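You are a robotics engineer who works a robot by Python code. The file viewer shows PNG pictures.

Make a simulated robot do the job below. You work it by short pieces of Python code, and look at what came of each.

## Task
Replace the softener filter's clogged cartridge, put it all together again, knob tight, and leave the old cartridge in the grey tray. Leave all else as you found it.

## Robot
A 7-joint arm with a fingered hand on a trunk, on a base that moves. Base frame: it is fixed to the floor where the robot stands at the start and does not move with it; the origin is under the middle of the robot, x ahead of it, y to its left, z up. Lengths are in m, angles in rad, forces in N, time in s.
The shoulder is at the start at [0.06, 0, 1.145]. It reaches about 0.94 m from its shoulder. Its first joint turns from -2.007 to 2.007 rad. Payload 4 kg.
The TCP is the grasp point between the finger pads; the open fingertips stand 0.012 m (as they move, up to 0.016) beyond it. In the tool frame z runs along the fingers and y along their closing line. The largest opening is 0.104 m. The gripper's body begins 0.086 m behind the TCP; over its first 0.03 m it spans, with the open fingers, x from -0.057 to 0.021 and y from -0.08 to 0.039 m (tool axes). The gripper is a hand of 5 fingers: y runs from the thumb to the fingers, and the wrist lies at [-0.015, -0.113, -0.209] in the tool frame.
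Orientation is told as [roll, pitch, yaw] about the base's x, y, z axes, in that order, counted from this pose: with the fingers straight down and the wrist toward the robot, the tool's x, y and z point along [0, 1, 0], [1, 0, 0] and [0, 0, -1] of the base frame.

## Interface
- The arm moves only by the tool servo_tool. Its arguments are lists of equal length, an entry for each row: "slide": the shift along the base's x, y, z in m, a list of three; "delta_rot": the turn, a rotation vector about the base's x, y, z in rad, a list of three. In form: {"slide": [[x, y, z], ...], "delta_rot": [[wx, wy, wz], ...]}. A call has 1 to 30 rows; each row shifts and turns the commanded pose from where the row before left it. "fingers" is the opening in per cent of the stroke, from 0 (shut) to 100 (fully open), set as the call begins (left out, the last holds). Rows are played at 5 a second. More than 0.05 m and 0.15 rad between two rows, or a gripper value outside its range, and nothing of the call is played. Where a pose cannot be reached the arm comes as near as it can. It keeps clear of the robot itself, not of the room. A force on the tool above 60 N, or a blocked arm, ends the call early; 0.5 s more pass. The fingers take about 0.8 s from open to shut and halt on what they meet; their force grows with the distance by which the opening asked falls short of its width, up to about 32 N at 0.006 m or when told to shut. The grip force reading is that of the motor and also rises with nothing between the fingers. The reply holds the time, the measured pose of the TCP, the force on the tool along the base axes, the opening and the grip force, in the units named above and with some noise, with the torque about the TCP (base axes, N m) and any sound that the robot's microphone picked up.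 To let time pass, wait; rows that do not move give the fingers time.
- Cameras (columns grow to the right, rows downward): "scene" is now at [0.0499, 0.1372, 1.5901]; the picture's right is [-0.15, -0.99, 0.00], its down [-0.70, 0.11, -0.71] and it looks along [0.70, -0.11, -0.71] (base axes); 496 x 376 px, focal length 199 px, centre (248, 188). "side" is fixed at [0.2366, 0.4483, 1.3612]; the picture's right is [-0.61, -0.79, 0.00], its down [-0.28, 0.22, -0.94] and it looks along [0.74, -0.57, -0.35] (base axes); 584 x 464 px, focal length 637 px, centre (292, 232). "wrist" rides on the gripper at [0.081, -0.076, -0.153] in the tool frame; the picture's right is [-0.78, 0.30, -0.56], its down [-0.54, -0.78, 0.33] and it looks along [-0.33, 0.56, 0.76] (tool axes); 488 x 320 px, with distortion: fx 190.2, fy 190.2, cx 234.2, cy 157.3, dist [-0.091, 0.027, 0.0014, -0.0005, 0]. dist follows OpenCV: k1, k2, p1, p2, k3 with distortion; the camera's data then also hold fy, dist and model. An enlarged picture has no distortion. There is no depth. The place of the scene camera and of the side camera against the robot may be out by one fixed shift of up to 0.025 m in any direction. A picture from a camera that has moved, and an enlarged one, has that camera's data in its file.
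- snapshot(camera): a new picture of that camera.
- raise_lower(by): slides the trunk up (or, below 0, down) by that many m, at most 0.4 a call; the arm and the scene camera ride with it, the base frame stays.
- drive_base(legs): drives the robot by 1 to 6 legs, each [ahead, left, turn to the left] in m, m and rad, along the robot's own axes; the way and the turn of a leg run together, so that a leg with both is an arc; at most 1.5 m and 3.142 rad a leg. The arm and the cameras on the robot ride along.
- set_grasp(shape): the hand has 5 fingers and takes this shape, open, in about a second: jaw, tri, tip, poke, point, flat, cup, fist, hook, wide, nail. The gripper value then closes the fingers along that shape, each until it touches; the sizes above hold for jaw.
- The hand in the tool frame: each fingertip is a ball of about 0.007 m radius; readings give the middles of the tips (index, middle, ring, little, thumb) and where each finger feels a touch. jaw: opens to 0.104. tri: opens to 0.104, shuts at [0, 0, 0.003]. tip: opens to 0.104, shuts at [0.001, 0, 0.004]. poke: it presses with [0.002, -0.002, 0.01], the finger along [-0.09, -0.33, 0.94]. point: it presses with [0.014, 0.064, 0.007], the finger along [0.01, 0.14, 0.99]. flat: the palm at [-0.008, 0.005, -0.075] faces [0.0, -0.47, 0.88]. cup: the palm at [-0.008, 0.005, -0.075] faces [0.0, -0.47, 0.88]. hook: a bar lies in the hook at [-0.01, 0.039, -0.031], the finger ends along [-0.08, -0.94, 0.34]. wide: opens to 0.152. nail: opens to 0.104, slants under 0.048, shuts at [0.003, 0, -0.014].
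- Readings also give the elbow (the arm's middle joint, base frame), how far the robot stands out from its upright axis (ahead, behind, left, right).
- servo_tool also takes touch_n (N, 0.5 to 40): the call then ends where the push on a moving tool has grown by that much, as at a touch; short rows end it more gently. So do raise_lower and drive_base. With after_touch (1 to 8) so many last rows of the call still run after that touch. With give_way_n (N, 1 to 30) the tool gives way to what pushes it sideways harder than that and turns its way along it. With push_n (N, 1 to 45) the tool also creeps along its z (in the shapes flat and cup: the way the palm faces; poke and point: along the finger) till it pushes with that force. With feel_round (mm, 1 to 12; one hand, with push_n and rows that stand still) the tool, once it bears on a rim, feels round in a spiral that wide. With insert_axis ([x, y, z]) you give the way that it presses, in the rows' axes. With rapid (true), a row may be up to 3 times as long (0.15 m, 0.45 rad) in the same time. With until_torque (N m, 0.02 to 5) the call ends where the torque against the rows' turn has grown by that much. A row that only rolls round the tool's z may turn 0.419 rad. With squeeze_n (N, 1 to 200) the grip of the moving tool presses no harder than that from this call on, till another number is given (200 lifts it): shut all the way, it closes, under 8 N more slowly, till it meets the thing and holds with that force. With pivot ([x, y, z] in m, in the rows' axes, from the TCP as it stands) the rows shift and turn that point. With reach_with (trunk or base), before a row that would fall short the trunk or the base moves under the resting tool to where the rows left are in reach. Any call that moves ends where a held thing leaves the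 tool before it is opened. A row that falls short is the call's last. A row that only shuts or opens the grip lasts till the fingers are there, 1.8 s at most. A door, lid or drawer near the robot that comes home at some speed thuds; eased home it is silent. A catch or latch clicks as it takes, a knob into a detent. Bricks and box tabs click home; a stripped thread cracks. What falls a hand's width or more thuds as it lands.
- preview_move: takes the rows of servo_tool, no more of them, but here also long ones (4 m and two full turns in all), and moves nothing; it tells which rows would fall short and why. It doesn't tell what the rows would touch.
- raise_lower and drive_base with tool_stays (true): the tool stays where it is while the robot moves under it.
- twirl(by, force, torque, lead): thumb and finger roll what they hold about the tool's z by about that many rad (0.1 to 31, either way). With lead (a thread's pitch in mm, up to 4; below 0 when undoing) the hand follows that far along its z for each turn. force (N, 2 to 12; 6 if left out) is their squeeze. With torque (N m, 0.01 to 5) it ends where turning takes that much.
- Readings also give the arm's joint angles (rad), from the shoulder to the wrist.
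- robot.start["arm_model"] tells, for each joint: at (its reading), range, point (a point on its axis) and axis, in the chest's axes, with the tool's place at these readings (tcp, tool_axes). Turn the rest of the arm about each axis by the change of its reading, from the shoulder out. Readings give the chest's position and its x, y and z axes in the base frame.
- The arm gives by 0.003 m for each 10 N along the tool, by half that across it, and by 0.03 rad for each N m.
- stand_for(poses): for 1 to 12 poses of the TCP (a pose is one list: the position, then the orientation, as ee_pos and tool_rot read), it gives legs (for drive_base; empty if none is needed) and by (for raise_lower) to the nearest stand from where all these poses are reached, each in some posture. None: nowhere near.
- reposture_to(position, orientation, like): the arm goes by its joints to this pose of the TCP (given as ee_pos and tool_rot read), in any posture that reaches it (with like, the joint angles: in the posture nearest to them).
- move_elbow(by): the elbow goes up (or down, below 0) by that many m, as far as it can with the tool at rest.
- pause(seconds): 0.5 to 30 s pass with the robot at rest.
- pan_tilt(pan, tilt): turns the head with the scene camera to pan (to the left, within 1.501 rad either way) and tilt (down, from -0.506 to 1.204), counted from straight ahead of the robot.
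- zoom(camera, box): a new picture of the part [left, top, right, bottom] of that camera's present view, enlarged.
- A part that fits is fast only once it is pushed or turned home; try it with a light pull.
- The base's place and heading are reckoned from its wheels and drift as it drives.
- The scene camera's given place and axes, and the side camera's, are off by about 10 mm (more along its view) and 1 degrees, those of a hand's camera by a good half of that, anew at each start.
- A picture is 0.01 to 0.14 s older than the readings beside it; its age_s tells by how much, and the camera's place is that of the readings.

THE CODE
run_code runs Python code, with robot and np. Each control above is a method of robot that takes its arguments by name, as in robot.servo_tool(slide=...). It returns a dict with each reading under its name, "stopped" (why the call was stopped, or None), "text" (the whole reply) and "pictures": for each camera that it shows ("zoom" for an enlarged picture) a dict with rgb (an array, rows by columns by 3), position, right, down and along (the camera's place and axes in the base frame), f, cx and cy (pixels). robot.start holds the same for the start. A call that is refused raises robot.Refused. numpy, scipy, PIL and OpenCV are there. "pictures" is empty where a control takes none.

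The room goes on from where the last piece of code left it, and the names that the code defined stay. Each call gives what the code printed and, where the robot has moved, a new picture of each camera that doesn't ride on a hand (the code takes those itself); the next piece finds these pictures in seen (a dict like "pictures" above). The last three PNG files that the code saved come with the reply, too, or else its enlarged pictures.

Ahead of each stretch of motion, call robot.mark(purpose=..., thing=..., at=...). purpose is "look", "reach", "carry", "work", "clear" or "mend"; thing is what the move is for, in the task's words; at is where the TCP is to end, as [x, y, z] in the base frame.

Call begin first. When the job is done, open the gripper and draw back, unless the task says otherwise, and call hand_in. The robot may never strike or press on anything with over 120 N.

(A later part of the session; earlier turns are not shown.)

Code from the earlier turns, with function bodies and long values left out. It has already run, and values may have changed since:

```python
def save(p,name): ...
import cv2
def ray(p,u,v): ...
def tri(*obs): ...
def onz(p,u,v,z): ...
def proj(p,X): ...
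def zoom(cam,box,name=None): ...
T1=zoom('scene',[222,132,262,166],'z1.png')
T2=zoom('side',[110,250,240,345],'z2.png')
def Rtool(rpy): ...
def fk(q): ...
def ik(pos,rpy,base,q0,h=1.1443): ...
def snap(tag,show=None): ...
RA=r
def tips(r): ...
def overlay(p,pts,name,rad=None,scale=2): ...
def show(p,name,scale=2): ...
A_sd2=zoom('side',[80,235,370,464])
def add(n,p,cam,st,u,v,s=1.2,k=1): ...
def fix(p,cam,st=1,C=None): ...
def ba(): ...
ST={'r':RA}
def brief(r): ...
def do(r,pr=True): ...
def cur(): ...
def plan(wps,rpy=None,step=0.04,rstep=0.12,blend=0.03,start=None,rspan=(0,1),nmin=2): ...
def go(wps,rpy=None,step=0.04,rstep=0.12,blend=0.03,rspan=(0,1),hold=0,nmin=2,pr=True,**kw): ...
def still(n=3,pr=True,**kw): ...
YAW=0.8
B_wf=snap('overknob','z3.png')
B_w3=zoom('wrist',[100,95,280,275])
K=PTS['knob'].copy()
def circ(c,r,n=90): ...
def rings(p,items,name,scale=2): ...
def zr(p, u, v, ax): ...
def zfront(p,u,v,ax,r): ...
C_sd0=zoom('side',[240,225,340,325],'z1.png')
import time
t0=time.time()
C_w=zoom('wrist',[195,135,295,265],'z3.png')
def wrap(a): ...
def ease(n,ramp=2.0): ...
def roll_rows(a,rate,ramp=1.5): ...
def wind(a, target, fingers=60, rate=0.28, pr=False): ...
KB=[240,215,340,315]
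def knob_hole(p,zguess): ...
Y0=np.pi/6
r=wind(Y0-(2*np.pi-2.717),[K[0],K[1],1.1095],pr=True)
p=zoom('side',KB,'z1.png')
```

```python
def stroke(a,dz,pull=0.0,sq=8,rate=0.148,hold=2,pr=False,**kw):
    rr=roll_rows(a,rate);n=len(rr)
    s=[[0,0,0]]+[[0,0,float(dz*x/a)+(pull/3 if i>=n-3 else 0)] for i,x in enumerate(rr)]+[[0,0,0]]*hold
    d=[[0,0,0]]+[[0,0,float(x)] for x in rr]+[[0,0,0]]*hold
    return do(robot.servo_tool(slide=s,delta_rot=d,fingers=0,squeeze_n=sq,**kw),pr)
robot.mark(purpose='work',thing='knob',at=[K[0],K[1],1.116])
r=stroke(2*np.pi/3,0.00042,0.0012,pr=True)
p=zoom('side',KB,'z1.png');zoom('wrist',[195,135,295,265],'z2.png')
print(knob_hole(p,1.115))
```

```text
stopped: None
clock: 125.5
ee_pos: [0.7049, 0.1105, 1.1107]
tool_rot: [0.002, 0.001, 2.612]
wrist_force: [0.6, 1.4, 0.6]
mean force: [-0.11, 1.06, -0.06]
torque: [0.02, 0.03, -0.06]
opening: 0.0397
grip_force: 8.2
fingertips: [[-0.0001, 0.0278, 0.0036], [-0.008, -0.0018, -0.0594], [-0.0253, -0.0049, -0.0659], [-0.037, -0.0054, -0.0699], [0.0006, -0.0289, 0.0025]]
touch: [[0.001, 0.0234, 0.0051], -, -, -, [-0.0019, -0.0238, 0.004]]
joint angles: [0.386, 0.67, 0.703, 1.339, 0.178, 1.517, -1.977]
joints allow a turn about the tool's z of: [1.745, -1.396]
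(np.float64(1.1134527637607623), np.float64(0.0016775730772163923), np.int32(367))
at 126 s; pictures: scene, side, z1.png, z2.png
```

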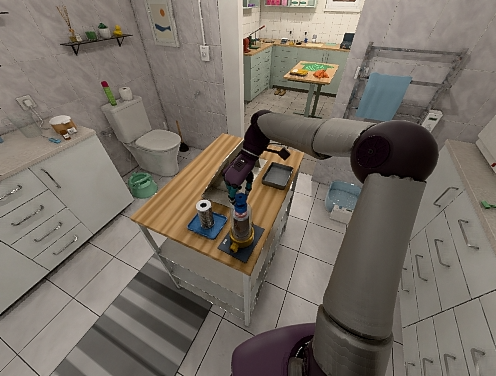

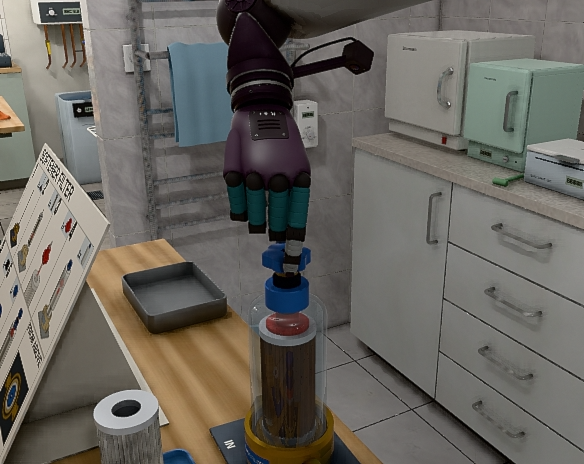

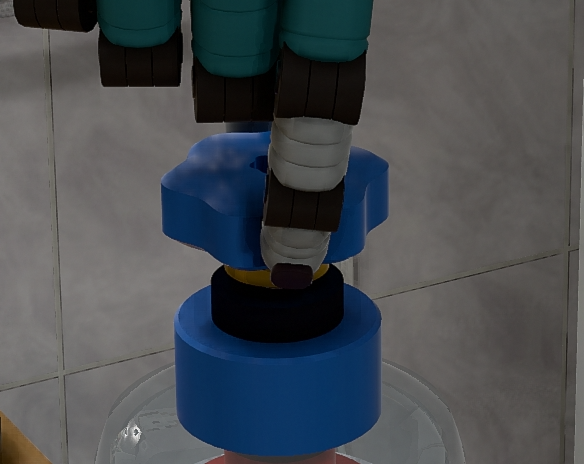

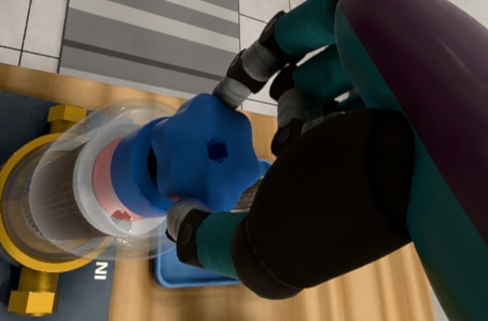

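```python
def knob_edge(p,zguess):
    # height of the knob from the blue pixels of its outermost left columns
    q=fix(p,'sd');g=p['rgb'].astype(float)
    bl=np.clip((g[...,2]-g[...,0]-12)/22,0,1)
    u,v=proj(q,[K[0],K[1],zguess-0.008]);u0=int(u)
    sub=bl[int(v)-75:int(v)+62,u0-109:u0-103]
    vv=(sub.sum(1)@(np.arange(sub.shape[0])+0.5))/sub.sum()+int(v)-75
    return zr(q,u0-106,vv,K)[0],sub.sum()/6
ZK=1.1144+0.00042
print(knob_edge(p,ZK),ZK)
E0=knob_edge(p,ZK)[0]-ZK
NST=1
def undo_cycle(pull=0.0025):
    global ZK,NST
    r=wind(Y0-cur()[1][2],[K[0],K[1],ZK-0.0050],fingers=56)
    z0,off,a=knob_hole(zoom('side',KB),ZK)
    r=stroke(2*np.pi/3,0.00042,pull);NST+=1
    p=zoom('side',KB,'z1.png');z1=knob_edge(p,z0+0.0004)[0]-E0
    print(NST,'rest %.4f off %.4f | pulled %.4f rise %.2f mm'%(z0,off,z1,(z1-z0)*1e3),r['ee_pos'],r.get('mean force'),r['torque'],r['opening'],r['stopped'])
    ok=r['stopped'] is None and z1-z0<0.0011 and abs(z0-ZK)<0.0003
    ZK=z0+0.00042
    return ok
for i in range(4):
    if not undo_cycle(): break
```

```text
(np.float64(1.106514756799862), np.float64(65.73484848484848)) 1.1148200000000001
2 rest 1.1148 off 0.0000 | pulled 1.1152 rise 0.41 mm [0.7052, 0.1126, 1.111] [-1.49, -1.88, -2.23] [0.0, 0.0, -0.03] 0.0409 None
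3 rest 1.1152 off 0.0002 | pulled 1.1153 rise 0.07 mm [0.7056, 0.11, 1.1122] [3.11, 1.41, -3.89] [0.02, 0.0, -0.05] 0.0396 None
4 rest 1.1156 off 0.0000 | pulled 1.1156 rise -0.04 mm [0.7035, 0.1114, 1.1148] [2.0, -0.43, -4.48] [-0.03, 0.0, -0.05] 0.0396 None
5 rest 1.1161 off 0.0000 | pulled 1.1177 rise 1.62 mm [0.706, 0.1118, 1.1145] [0.28, 0.14, -0.29] [0.04, 0.0, 0.0] 0.0378 None
at 161 s; pictures: scene, side, z1.png
```

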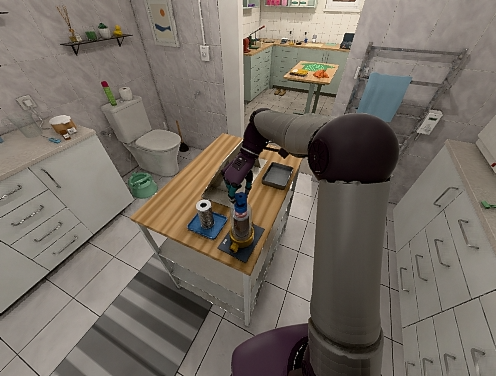

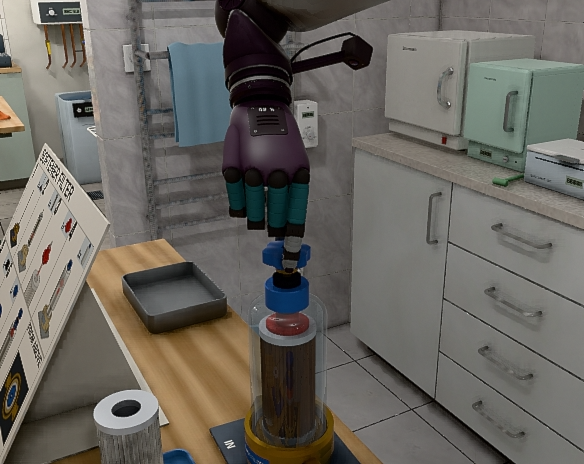

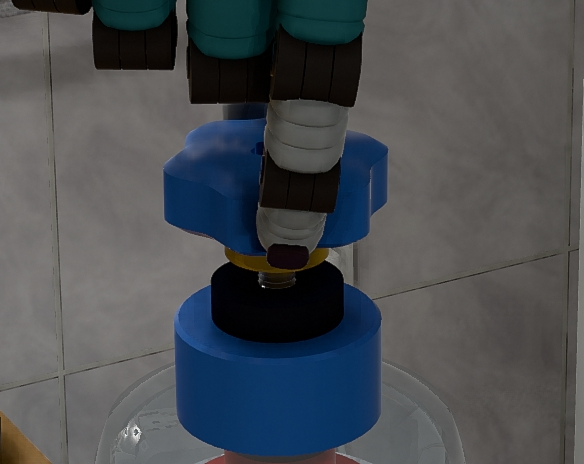

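```python
TR={}
for nm,a,b in [('NL',(121,255),(178,311)),('NR',(352,255),(522,228)),('FL',(139,98),(56,138)),('FR',(350,99),(362,71))]:
    TR[nm],e=tri((fix(T1,'sc',0),*a),(fix(T2,'sd'),*b));print(nm,TR[nm],e)
ZT=0.863
q=fix(A_sd2,'sd')
for uv in [(336,19),(680,372),(1168,876)]: print('edge',onz(q,uv[0]/2,uv[1]/2,ZT))
q=fix(B_wf,'w')
for uv in [(198,57),(198,565),(592,178)]: print('table corner',onz(q,uv[0]/2,uv[1]/2,ZT))
q=fix(B_w3,'w')
for uv in [(415,120),(425,412),(710,400)]: print('blue tray',onz(q,uv[0]/3,uv[1]/3,ZT+0.01))
print('card foot',onz(q,775/3,85/3,ZT))
zoom('wrist',[195,135,295,265],'z1.png');zoom('scene',[222,185,262,225],'z2.png');print(ST['r']['text'])
```

```text
NL [1.0456 0.1099 0.8972] [0.0007, 0.0007]
NR [ 1.0304 -0.013   0.8944] [0.0001, 0.0001]
FL [1.1965 0.0865 0.8983] [0.0004, 0.0004]
FR [ 1.1846 -0.0361  0.8943] [0.0001, 0.0001]
edge [ 1.3879 -0.084   0.863 ]
edge [ 0.9782 -0.0192  0.863 ]
edge [0.6614 0.0317 0.863 ]
table corner [0.6691 0.6258 0.863 ]
table corner [0.576  0.0427 0.863 ]
table corner [1.5002 0.5011 0.863 ]
blue tray [0.6876 0.3532 0.873 ]
blue tray [0.6641 0.2219 0.873 ]
blue tray [0.7807 0.202  0.873 ]
card foot [0.8778 0.3774 0.863 ]
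clock: 160.8
ee_pos: [0.706, 0.1118, 1.1145]
tool_rot: [0.002, 0.009, 2.616]
wrist_force: [0.2, 0.3, 0.2]
mean force: [0.28, 0.14, -0.29]
torque: [0.04, 0.0, 0.0]
opening: 0.0378
grip_force: 8.0
shape: tip
fingertips: [[-0.0002, 0.0265, 0.0035], [-0.0091, -0.0024, -0.0584], [-0.0253, -0.0039, -0.0661], [-0.0372, -0.0059, -0.0701], [0.0, -0.0292, 0.0029]]
touch: [[-0.0006, 0.0212, 0.0036], -, -, -, [-0.0012, -0.0232, 0.0027]]
joint angles: [0.045, 0.576, 0.154, 1.328, 0.454, 1.593, -2.175]
elbow: [0.5199, -0.0986, 1.4368]
joints allow a turn about the tool's z of: [1.745, -1.222]
trunk travel left (down, up): [-0.725, 0.265]
robot x, y, heading: [0.2871, -0.1906, 0.415]
stands out: [0.634, 0.276, 0.276, 0.276]
chest position: [0.2892, -0.1893, 1.1443]
chest axes: [[0.9157, 0.4018, -0.0016], [-0.4018, 0.9157, -0.0008], [0.0012, 0.0014, 1.0]]
head pan, tilt: [-0.15, 0.782]
at 161 s; pictures: z1.png, z2.png
```

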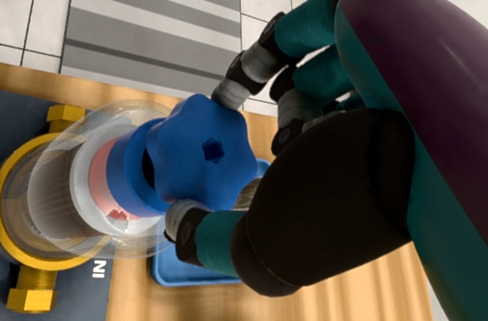

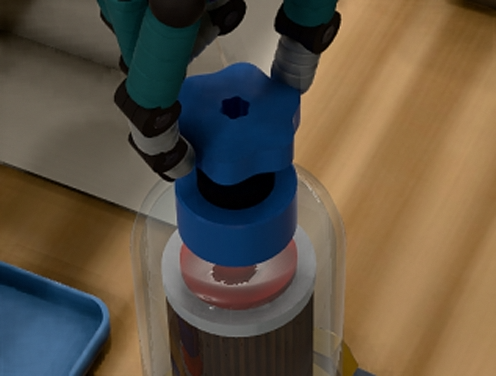

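```python
YS=1.4
SP_K=np.array([0.972,0.065]);SP_W=np.array([0.912,0.078]);SP_C=np.array([0.852,0.088])
robot.mark(purpose='carry',thing='knob',at=[*SP_K,0.881])
p0,_=cur()
r=go([[p0[0],p0[1],1.155],[0.86,0.07,1.14],[*SP_K,1.0],[*SP_K,0.894]],[0,0,YS],step=0.04,blend=[0.02,0.06,0.06],rspan=(0.06,0.75))
zoom('side',[150,290,270,410],'z1.png');zoom('wrist',[195,135,295,265],'z2.png')
R1=zoom('side',KB,'z3.png')
```

```text
stopped: None
clock: 165.6
ee_pos: [0.9715, 0.0637, 0.895]
tool_rot: [0.0, -0.002, 1.404]
wrist_force: [0.2, -0.4, -0.7]
torque: [0.0, 0.0, -0.01]
opening: 0.0379
grip_force: 8.3
fingertips: [[-0.0002, 0.0265, 0.0035], [-0.0091, -0.0024, -0.0584], [-0.0253, -0.0039, -0.0661], [-0.0372, -0.0059, -0.0701], [0.0, -0.0292, 0.0029]]
touch: [[0.0004, 0.0213, 0.0042], -, -, -, [0.0004, -0.0241, 0.0027]]
joint angles: [0.222, 1.196, -0.019, 0.876, 0.778, 0.976, -1.641]
joints allow a turn about the tool's z of: [2.793, -0.524]
at 166 s; pictures: scene, side, z1.png, z2.png, z3.png
```

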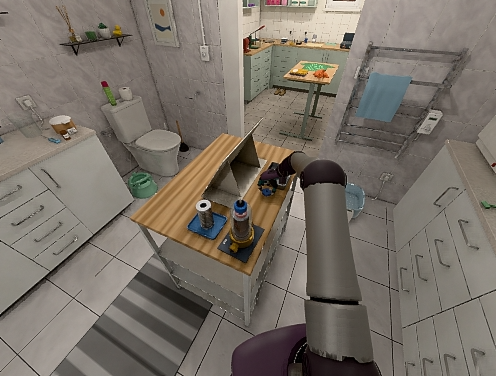

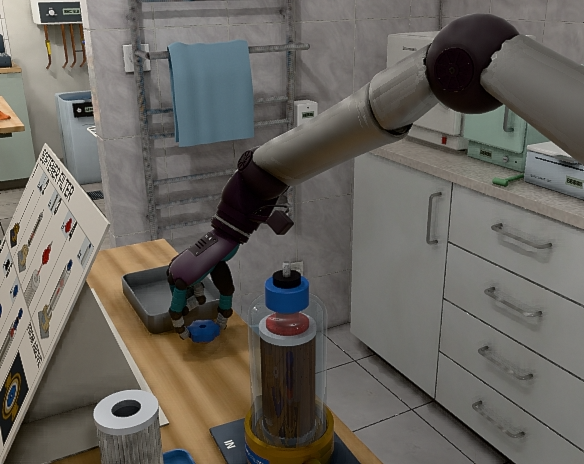

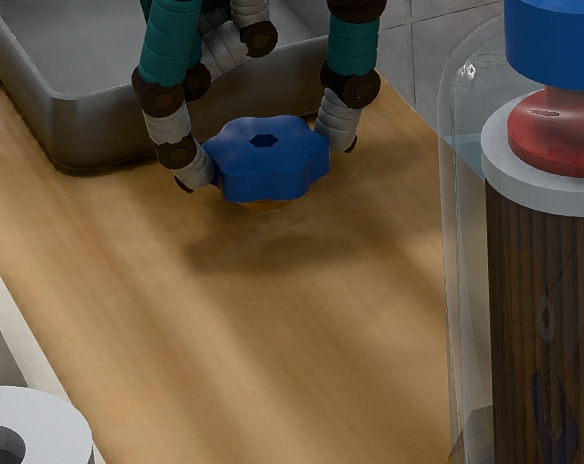

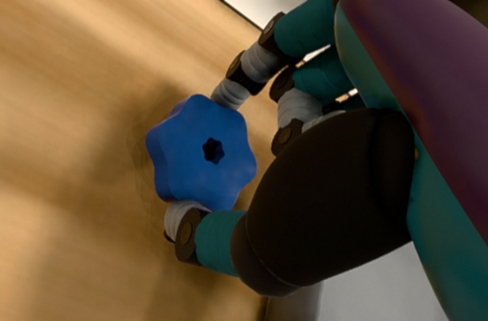

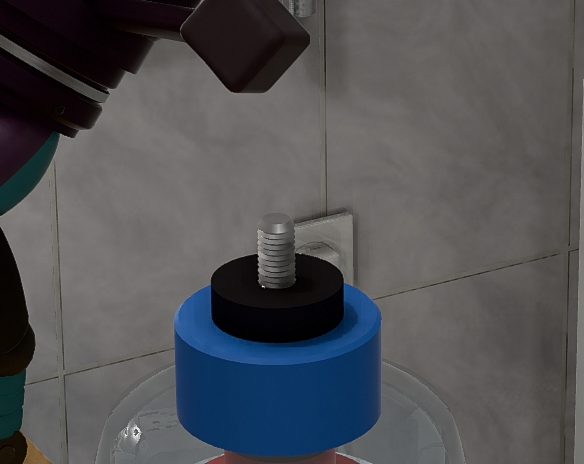

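```python
def down(dist,touch=2.0,step=0.003,**kw):
    n=int(np.ceil(dist/step))
    return do(robot.servo_tool(slide=[[0,0,-dist/n]]*n,delta_rot=[[0,0,0]]*n,touch_n=touch,**kw))
r=down(0.022,2.5,0.0025)
zoom('side',[165,300,245,380],'z1.png')
```

```text
stopped: stopped in row 8: the force on the tool changed by as much as was asked; the commanded pose now lies on the row's line, as far along as the tool got
clock: 167.7
ee_pos: [0.9707, 0.0643, 0.8807]
tool_rot: [0.0, -0.001, 1.404]
wrist_force: [0.7, -1.2, 0.9]
torque: [-0.04, 0.01, 0.02]
opening: 0.0382
grip_force: 7.9
fingertips: [[-0.0002, 0.0265, 0.0035], [-0.0091, -0.0024, -0.0584], [-0.0253, -0.0039, -0.0661], [-0.0372, -0.0059, -0.0701], [0.0, -0.0292, 0.0029]]
touch: [[0.0004, 0.0206, 0.0039], -, -, -, [-0.0001, -0.0246, 0.0029]]
joint angles: [0.225, 1.216, -0.01, 0.874, 0.777, 0.96, -1.653]
joints allow a turn about the tool's z of: [2.793, -0.524]
stopped in row 8: the force on the tool changed by as much as was asked; the commanded pose now lies on the row's line, as far along as the tool got
at 168 s; pictures: scene, side, z1.png
```

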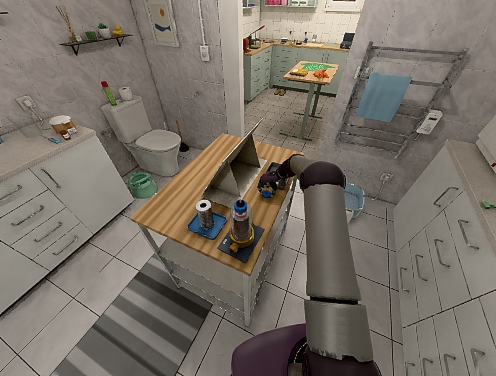

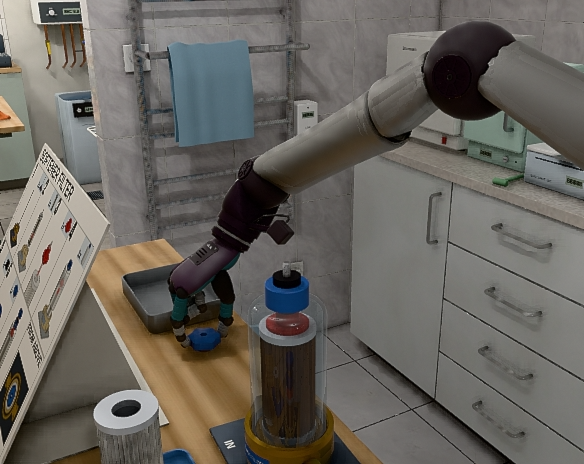

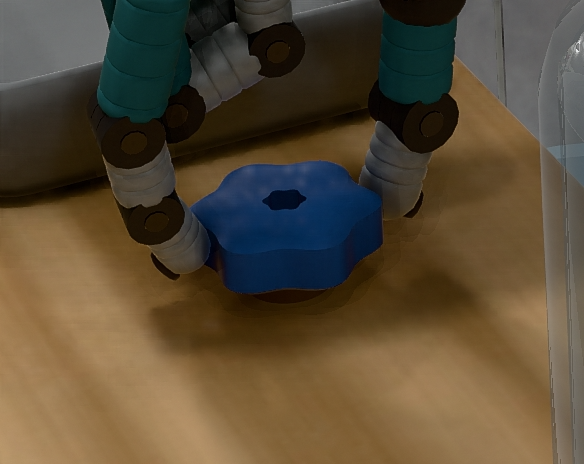

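```python
POSE_K=cur()
def release_go(wps,rpy,fingers,pr=True,**kw):
    pk={k:kw.pop(k) for k in ('step','rstep','blend','rspan') if k in kw}
    s,d=plan(wps,rpy,**pk)
    return do(robot.servo_tool(slide=[[0,0,0]]+s,delta_rot=[[0,0,0]]+d,fingers=fingers,**kw),pr)
robot.mark(purpose='reach',thing='black washer',at=[K[0],K[1],1.091])
p0,_=cur()
r=release_go([[p0[0],p0[1],0.98],[0.82,0.085,1.15],[K[0],K[1],1.15],[K[0],K[1],1.098]],[0,0,YS],50,step=0.04,blend=[0.06,0.05,0.035])
E_sd=zoom('side',KB);overlay(fix(E_sd,'sd'),list(tips(r)[[0,4]]),'z1.png',0.007)
E_w=zoom('wrist',[185,135,285,255]);rings(fix(E_w,'w'),[([K[0],K[1],1.089],0.014),([K[0],K[1],1.1025],0.003),([K[0],K[1],1.080],0.021)],'z2.png')
KN_sd=zoom('side',[165,300,245,380],'z3.png')
```

```text
stopped: None
clock: 171.8
ee_pos: [0.7043, 0.111, 1.0992]
tool_rot: [0.0, -0.001, 1.405]
wrist_force: [0.5, -0.4, 0.0]
torque: [0.02, 0.0, 0.05]
opening: 0.0522
grip_force: 0.0
fingertips: [[-0.0005, 0.0335, 0.0041], [-0.0087, -0.004, -0.0473], [-0.0251, -0.0067, -0.0546], [-0.0374, -0.0078, -0.0622], [0.0002, -0.0338, 0.0029]]
joint angles: [0.017, 0.257, 0.037, 1.838, 0.752, 0.803, -1.445]
joints allow a turn about the tool's z of: [0.524, -2.618]
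at 172 s; pictures: scene, side, z1.png, z2.png, z3.png
```

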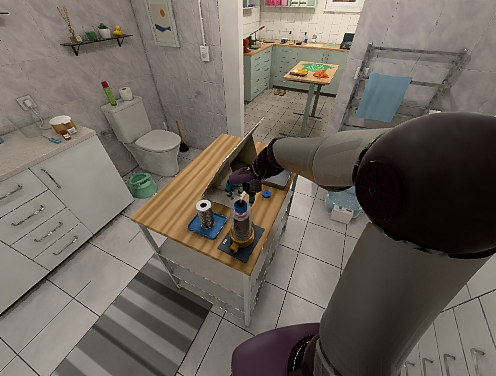

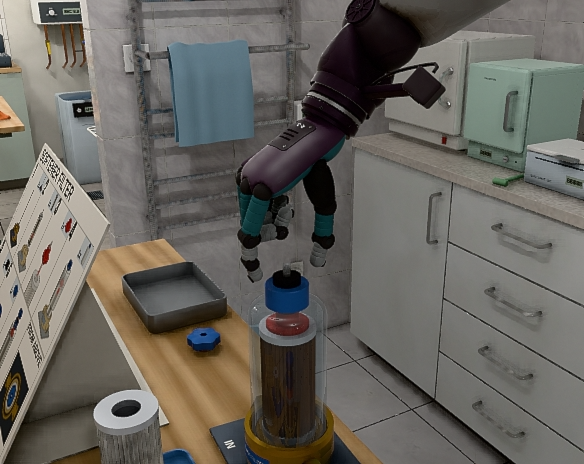

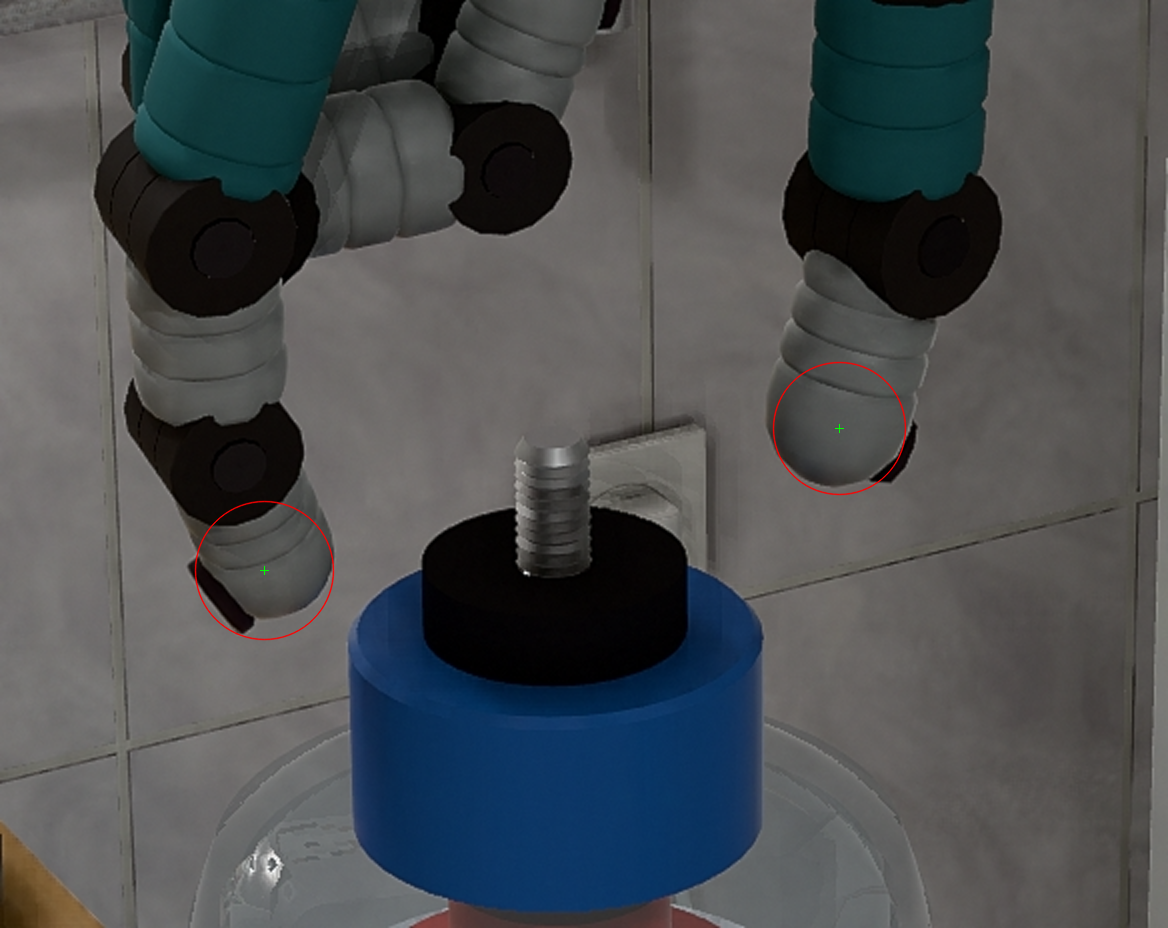

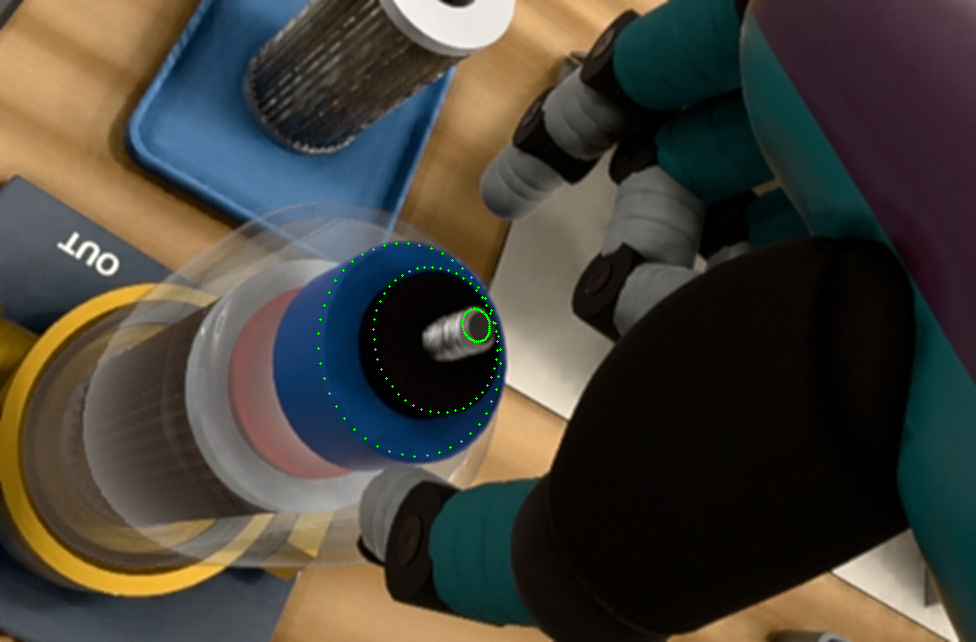

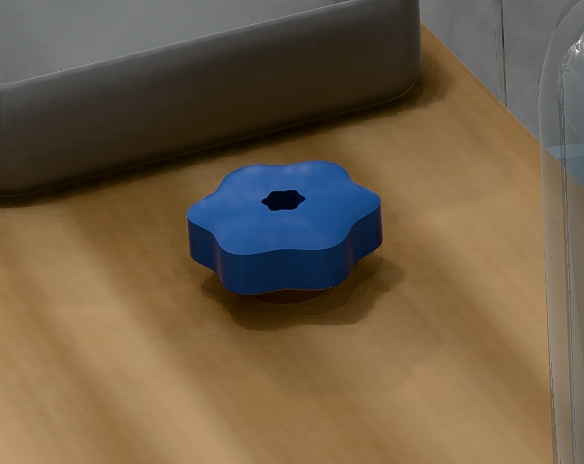

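```python
r=go([K[0]+0.0002,K[1]-0.0002,1.0905],[0,0,YS],step=0.006,pr=False)
print(r['ee_pos'],r['wrist_force'])
r=still(1,fingers=0,squeeze_n=8)
F_sd=zoom('side',KB);overlay(fix(F_sd,'sd'),list(tips(r)[[0,4]]),'z1.png',0.007)
F_w=zoom('wrist',[185,135,285,255]);show(F_w,'z2.png')
```

```text
[0.7066, 0.1118, 1.0902] [0.3, 0.2, -0.5]
stopped: None
clock: 175.0
ee_pos: [0.7058, 0.111, 1.091]
tool_rot: [-0.001, -0.002, 1.394]
wrist_force: [1.6, 2.4, 1.6]
mean force: [0.44, 0.98, 0.69]
torque: [0.07, -0.01, 0.0]
opening: 0.0191
grip_force: 7.9
fingertips: [[0.0012, 0.0171, 0.0047], [-0.0082, -0.0038, -0.0549], [-0.025, -0.0067, -0.0622], [-0.0362, -0.007, -0.0676], [-0.0005, -0.02, 0.0025]]
touch: [[0.0008, 0.014, 0.0062], -, -, -, [0.0012, -0.0152, 0.0053]]
joint angles: [0.021, 0.269, 0.04, 1.848, 0.766, 0.78, -1.461]
joints allow a turn about the tool's z of: [0.524, -2.618]
at 175 s; pictures: scene, side, z1.png, z2.png
```

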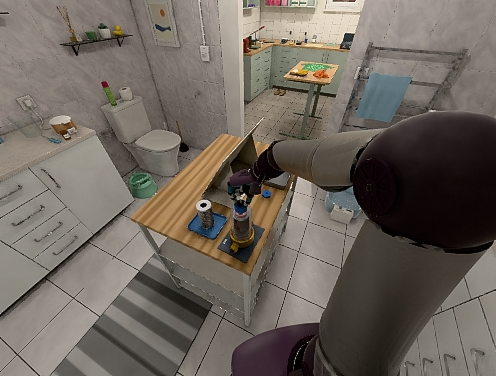

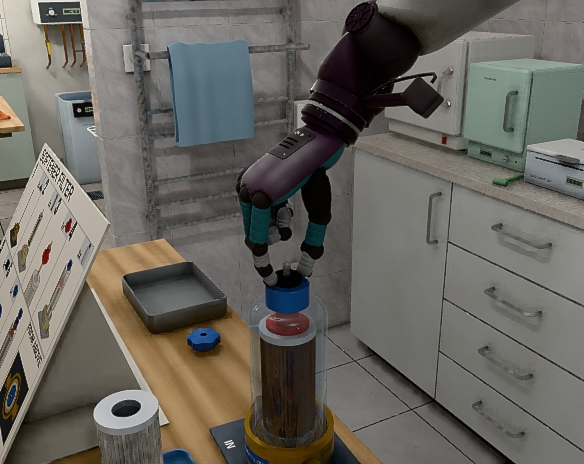

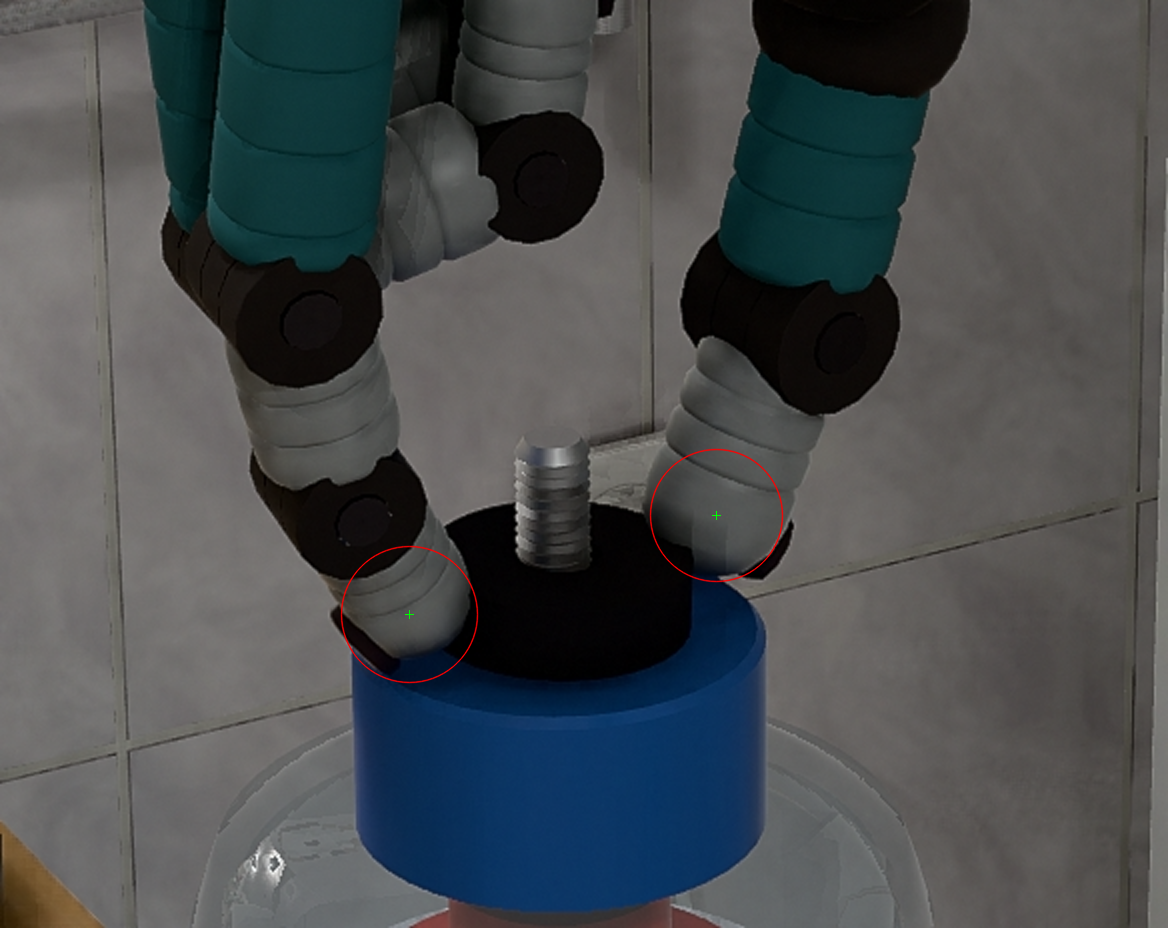

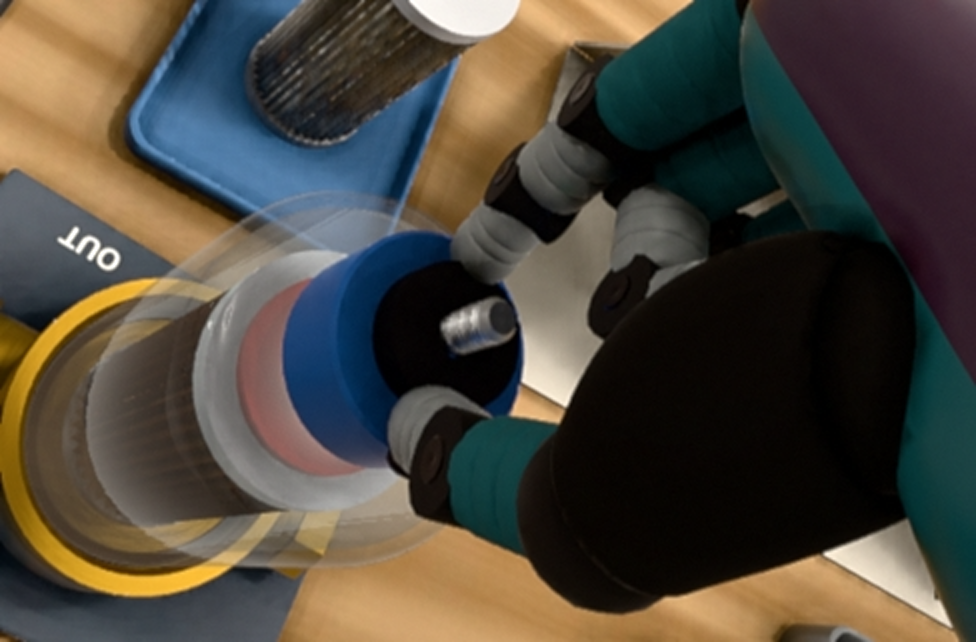

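```python
POSE_W0=cur()
def lift_go(h,wps,rpy,nl=4,pr=True,**kw):
    # slow straight lift by h, flowing into the path
    p0,r0=cur();pk={k:kw.pop(k) for k in ('step','rstep','blend','rspan') if k in kw}
    w=np.arange(1,nl+1)+0.5;w=w/w.sum()
    s0=[[0,0,float(h*x)] for x in w]
    s,d=plan(wps,rpy,start=(p0+[0,0,h],r0),**pk)
    assert len(s)+nl<=30,len(s)
    return do(robot.servo_tool(slide=s0+s,delta_rot=[[0,0,0]]*nl+d,**kw),pr)
robot.mark(purpose='carry',thing='black washer',at=[*SP_W,0.874])
p0,_=cur()
r=lift_go(0.026,[[p0[0],p0[1],1.15],[0.84,0.08,1.135],[*SP_W,1.0],[*SP_W,0.884]],[0,0,YS],nl=4,step=0.04,blend=[0.025,0.05,0.06])
zoom('side',[170,320,250,400],'z1.png');G_w=zoom('wrist',[185,135,285,255]);show(G_w,'z2.png')
R2=zoom('side',KB,'z3.png')
```

```text
stopped: stopped in row 6: the held thing left the tool; the commanded pose is now the measured one
clock: 176.6
ee_pos: [0.7049, 0.1104, 1.1138]
tool_rot: [-0.001, 0.002, 1.396]
wrist_force: [-0.3, 0.0, 0.4]
torque: [0.01, -0.02, 0.0]
opening: 0.0086
grip_force: 8.0
fingertips: [[0.0018, 0.0026, 0.0018], [-0.0082, -0.0035, -0.0584], [-0.0246, -0.0038, -0.0635], [-0.0375, -0.0064, -0.0701], [0.0013, -0.0092, 0.0012]]
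joint angles: [0.016, 0.234, 0.033, 1.815, 0.723, 0.833, -1.396]
joints allow a turn about the tool's z of: [0.524, -2.443]
stopped in row 6: the held thing left the tool; the commanded pose is now the measured one
at 177 s; pictures: scene, side, z1.png, z2.png, z3.png
```

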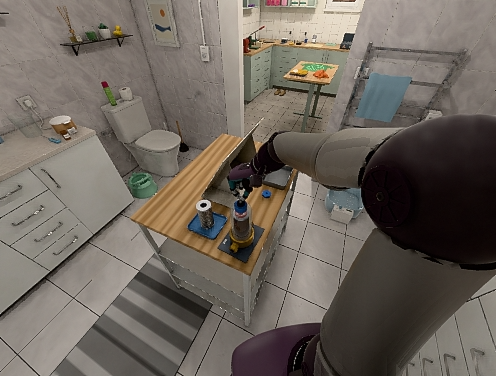

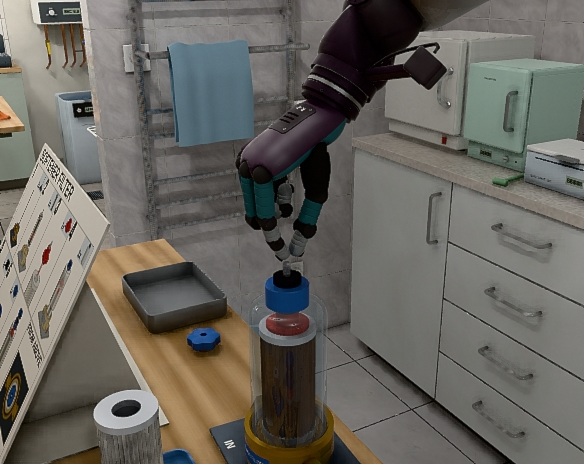

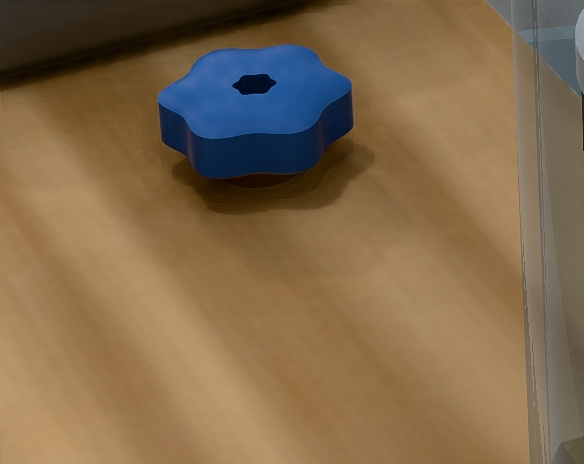

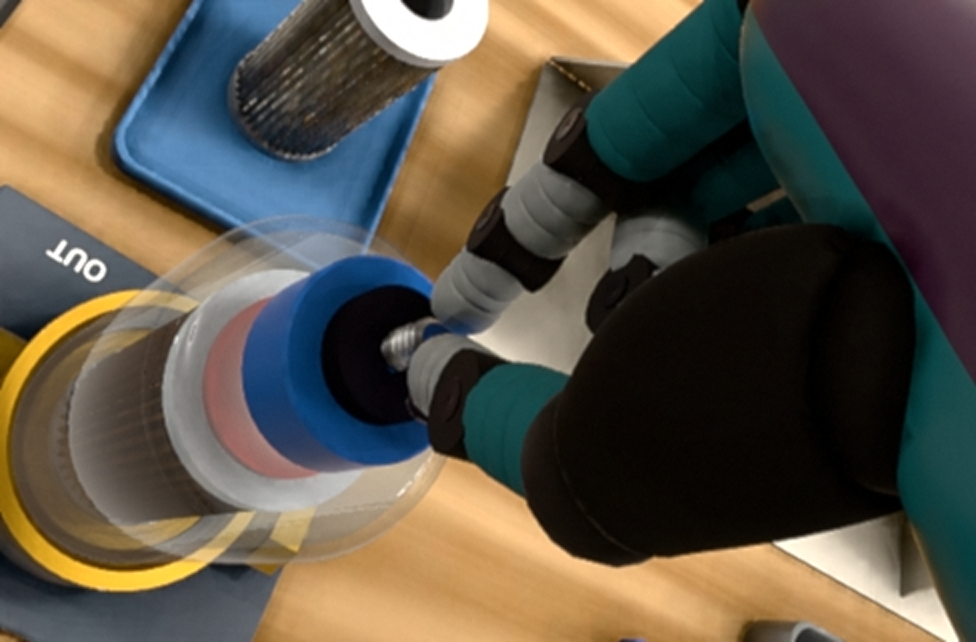

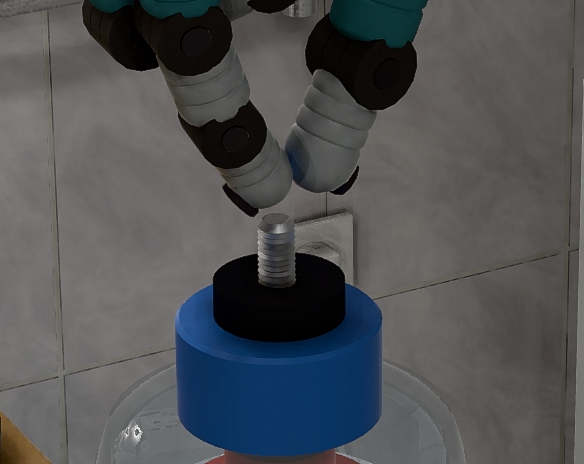

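```python
robot.mark(purpose='reach',thing='bowl',at=[K[0],K[1],1.0715])
do(robot.set_grasp(shape='tri'))
r=go([K[0],K[1],1.0715],[0,0,YS],fingers=60,step=0.015)
H_sd=zoom('side',[225,215,355,345]);overlay(fix(H_sd,'sd'),list(tips(r)[[0,1,4]]),'z1.png',0.007)
H_w=zoom('wrist',[185,125,305,255]);rings(fix(H_w,'w'),[([K[0],K[1],1.089],0.014),([K[0],K[1],1.1025],0.003),([K[0],K[1],1.080],0.021)],'z2.png')
```

```text
stopped: None
clock: 177.8
ee_pos: [0.7048, 0.1105, 1.1135]
tool_rot: [-0.001, 0.0, 1.396]
wrist_force: [0.2, 1.0, -0.4]
torque: [-0.03, 0.02, 0.0]
opening: 0.0964
grip_force: 0.0
fingertips: [[0.0079, 0.0575, 0.0028], [-0.0105, 0.0541, 0.0041], [-0.0254, -0.0068, -0.0554], [-0.0357, -0.0077, -0.0618], [0.0001, -0.0566, 0.0014]]
joint angles: [0.016, 0.234, 0.033, 1.817, 0.724, 0.833, -1.398]
stopped: None
clock: 179.4
ee_pos: [0.7048, 0.1107, 1.0718]
tool_rot: [0.001, 0.0, 1.394]
wrist_force: [0.1, 0.0, -0.1]
torque: [0.0, -0.03, 0.05]
opening: 0.0627
grip_force: 0.1
fingertips: [[0.0077, 0.0378, 0.0032], [-0.0094, 0.0381, 0.0039], [-0.0254, -0.0068, -0.0554], [-0.0357, -0.0077, -0.0618], [-0.0003, -0.0382, 0.0032]]
joint angles: [0.035, 0.298, 0.058, 1.869, 0.794, 0.742, -1.506]
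joints allow a turn about the tool's z of: [0.524, -2.793]
at 179 s; pictures: scene, side, z1.png, z2.png
```

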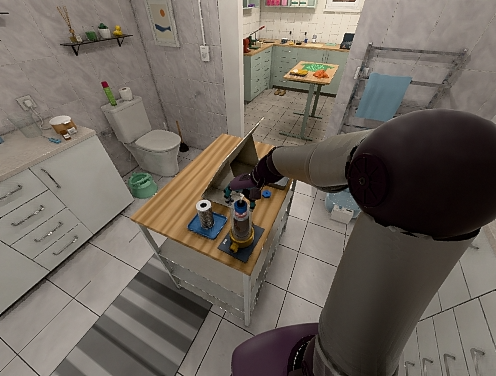

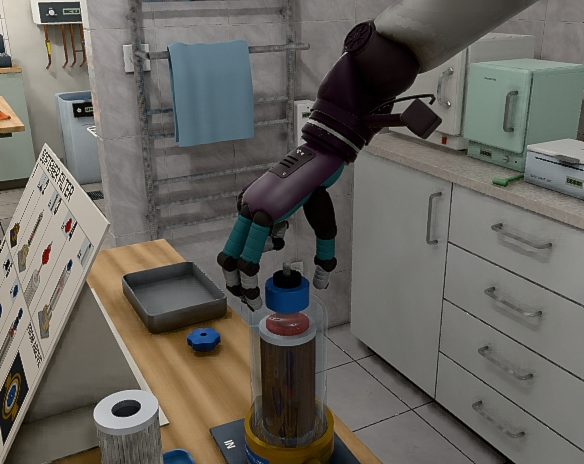

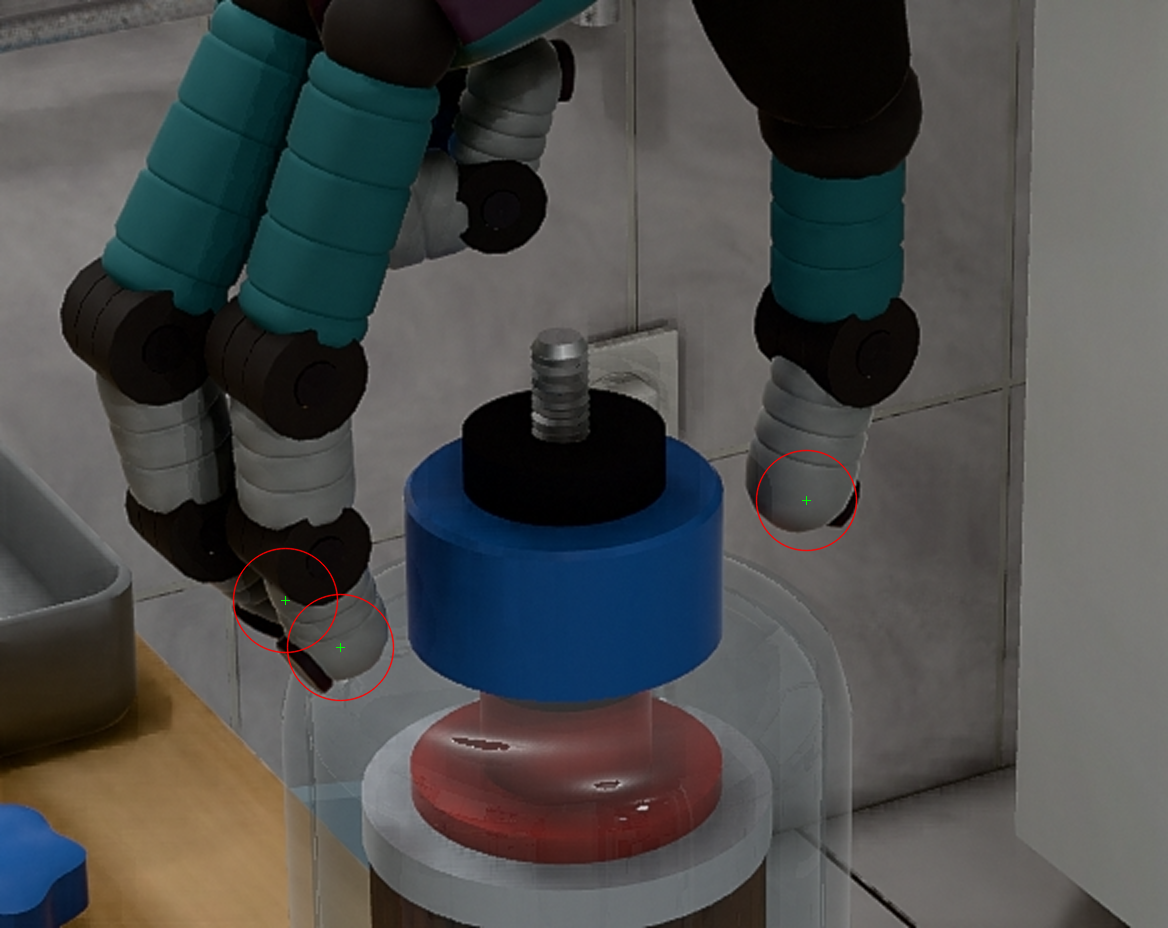

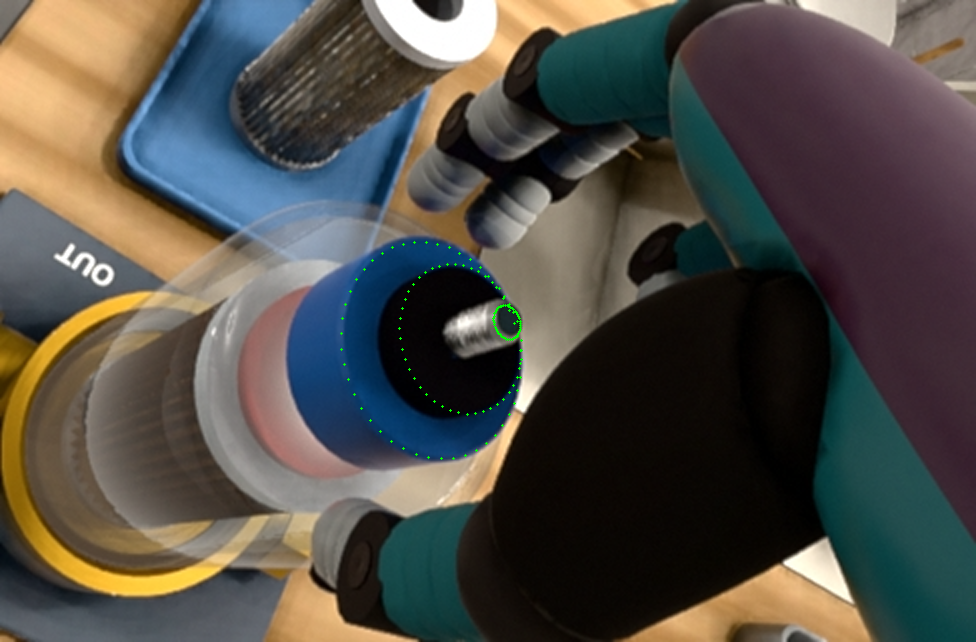

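```python
r=still(3,fingers=0,squeeze_n=16)
POSE_B0=cur();RB0=r
I_w0=zoom('wrist',[185,125,305,255]);I_sd0=zoom('side',[225,215,355,345],'z1.png')
I_base0=zoom('side',[225,370,355,464],'z2.png')
```

```text
stopped: None
clock: 181.6
ee_pos: [0.7048, 0.1107, 1.0717]
tool_rot: [0.001, 0.0, 1.396]
wrist_force: [0.9, -1.4, -1.3]
mean force: [0.16, -0.05, -0.05]
torque: [-0.02, 0.01, 0.0]
opening: 0.0347
grip_force: 16.0
fingertips: [[0.0093, 0.0238, 0.0043], [-0.008, 0.0237, 0.0034], [-0.0249, -0.0065, -0.0627], [-0.0358, -0.0073, -0.0696], [0.0, -0.0273, 0.0035]]
touch: [[0.0075, 0.0193, 0.0037], [-0.0087, 0.0191, 0.0045], -, -, [0.0014, -0.022, 0.0028]]
joint angles: [0.035, 0.298, 0.058, 1.871, 0.794, 0.74, -1.506]
joints allow a turn about the tool's z of: [0.524, -2.793]
at 182 s; pictures: scene, side, z1.png, z2.png
```

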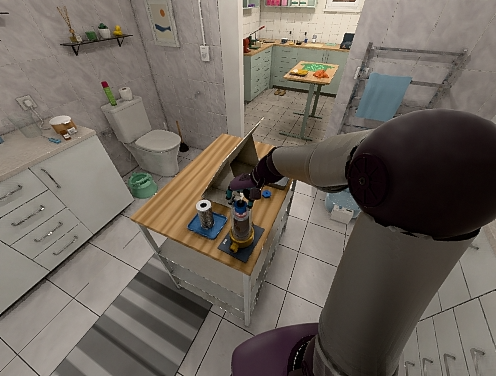

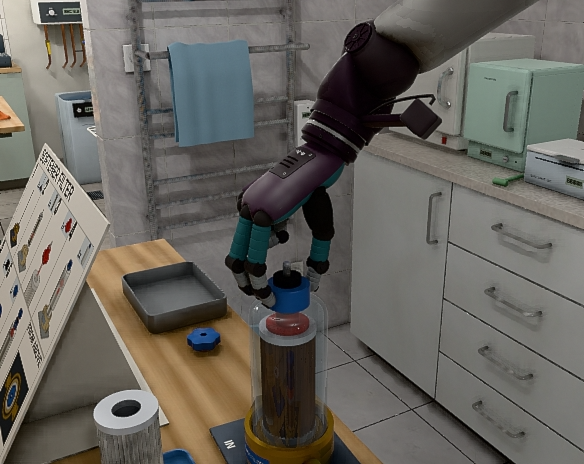

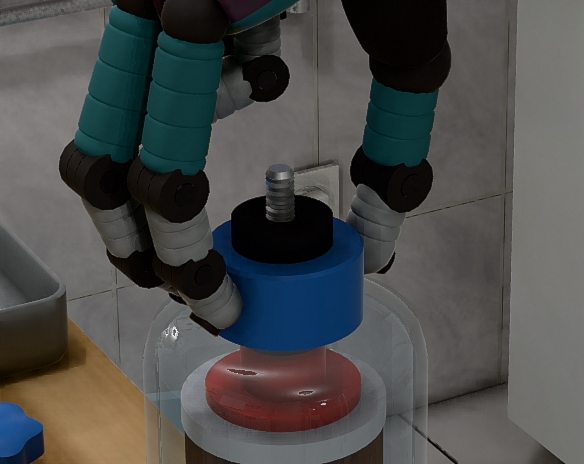

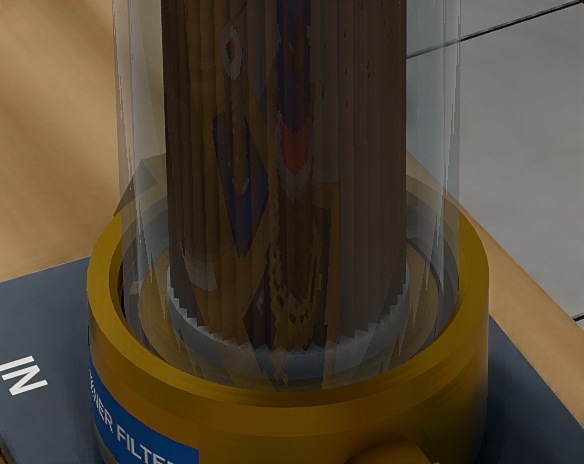

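```python
robot.mark(purpose='carry',thing='bowl',at=[0.875,0.088,1.04])
def vert(dz,step,hold=0,pr=True,ramp=1.5,**kw):
    rr=roll_rows(dz,step,ramp)
    return do(robot.servo_tool(slide=[[0,0,float(x)] for x in rr]+[[0,0,0]]*hold,delta_rot=[[0,0,0]]*(len(rr)+hold),**kw),pr)
r=vert(0.055,0.005,hold=2,touch_n=12)
I_w1=zoom('wrist',[185,125,305,255]);show(I_w1,'z1.png')
I_sd1=zoom('side',[200,180,380,464]);show(I_sd1,'z2.png')
I_sd1b=zoom('side',[240,180,340,280],'z3.png')
```

```text
stopped: None
clock: 185.4
ee_pos: [0.7057, 0.1105, 1.1281]
tool_rot: [-0.001, 0.0, 1.396]
wrist_force: [-0.4, 0.5, -1.4]
mean force: [0.22, -0.06, -2.17]
torque: [0.0, -0.02, -0.01]
opening: 0.0338
grip_force: 15.8
fingertips: [[0.0093, 0.0238, 0.0043], [-0.0092, 0.0232, 0.0047], [-0.0243, -0.0042, -0.0661], [-0.037, -0.0059, -0.0703], [0.0007, -0.0269, 0.0025]]
touch: [[0.0073, 0.02, 0.0039], [-0.0067, 0.0191, 0.0041], -, -, [0.002, -0.0219, 0.003]]
joint angles: [0.021, 0.216, 0.038, 1.798, 0.702, 0.859, -1.367]
joints allow a turn about the tool's z of: [0.524, -2.443]
at 185 s; pictures: scene, side, z1.png, z2.png, z3.png
```

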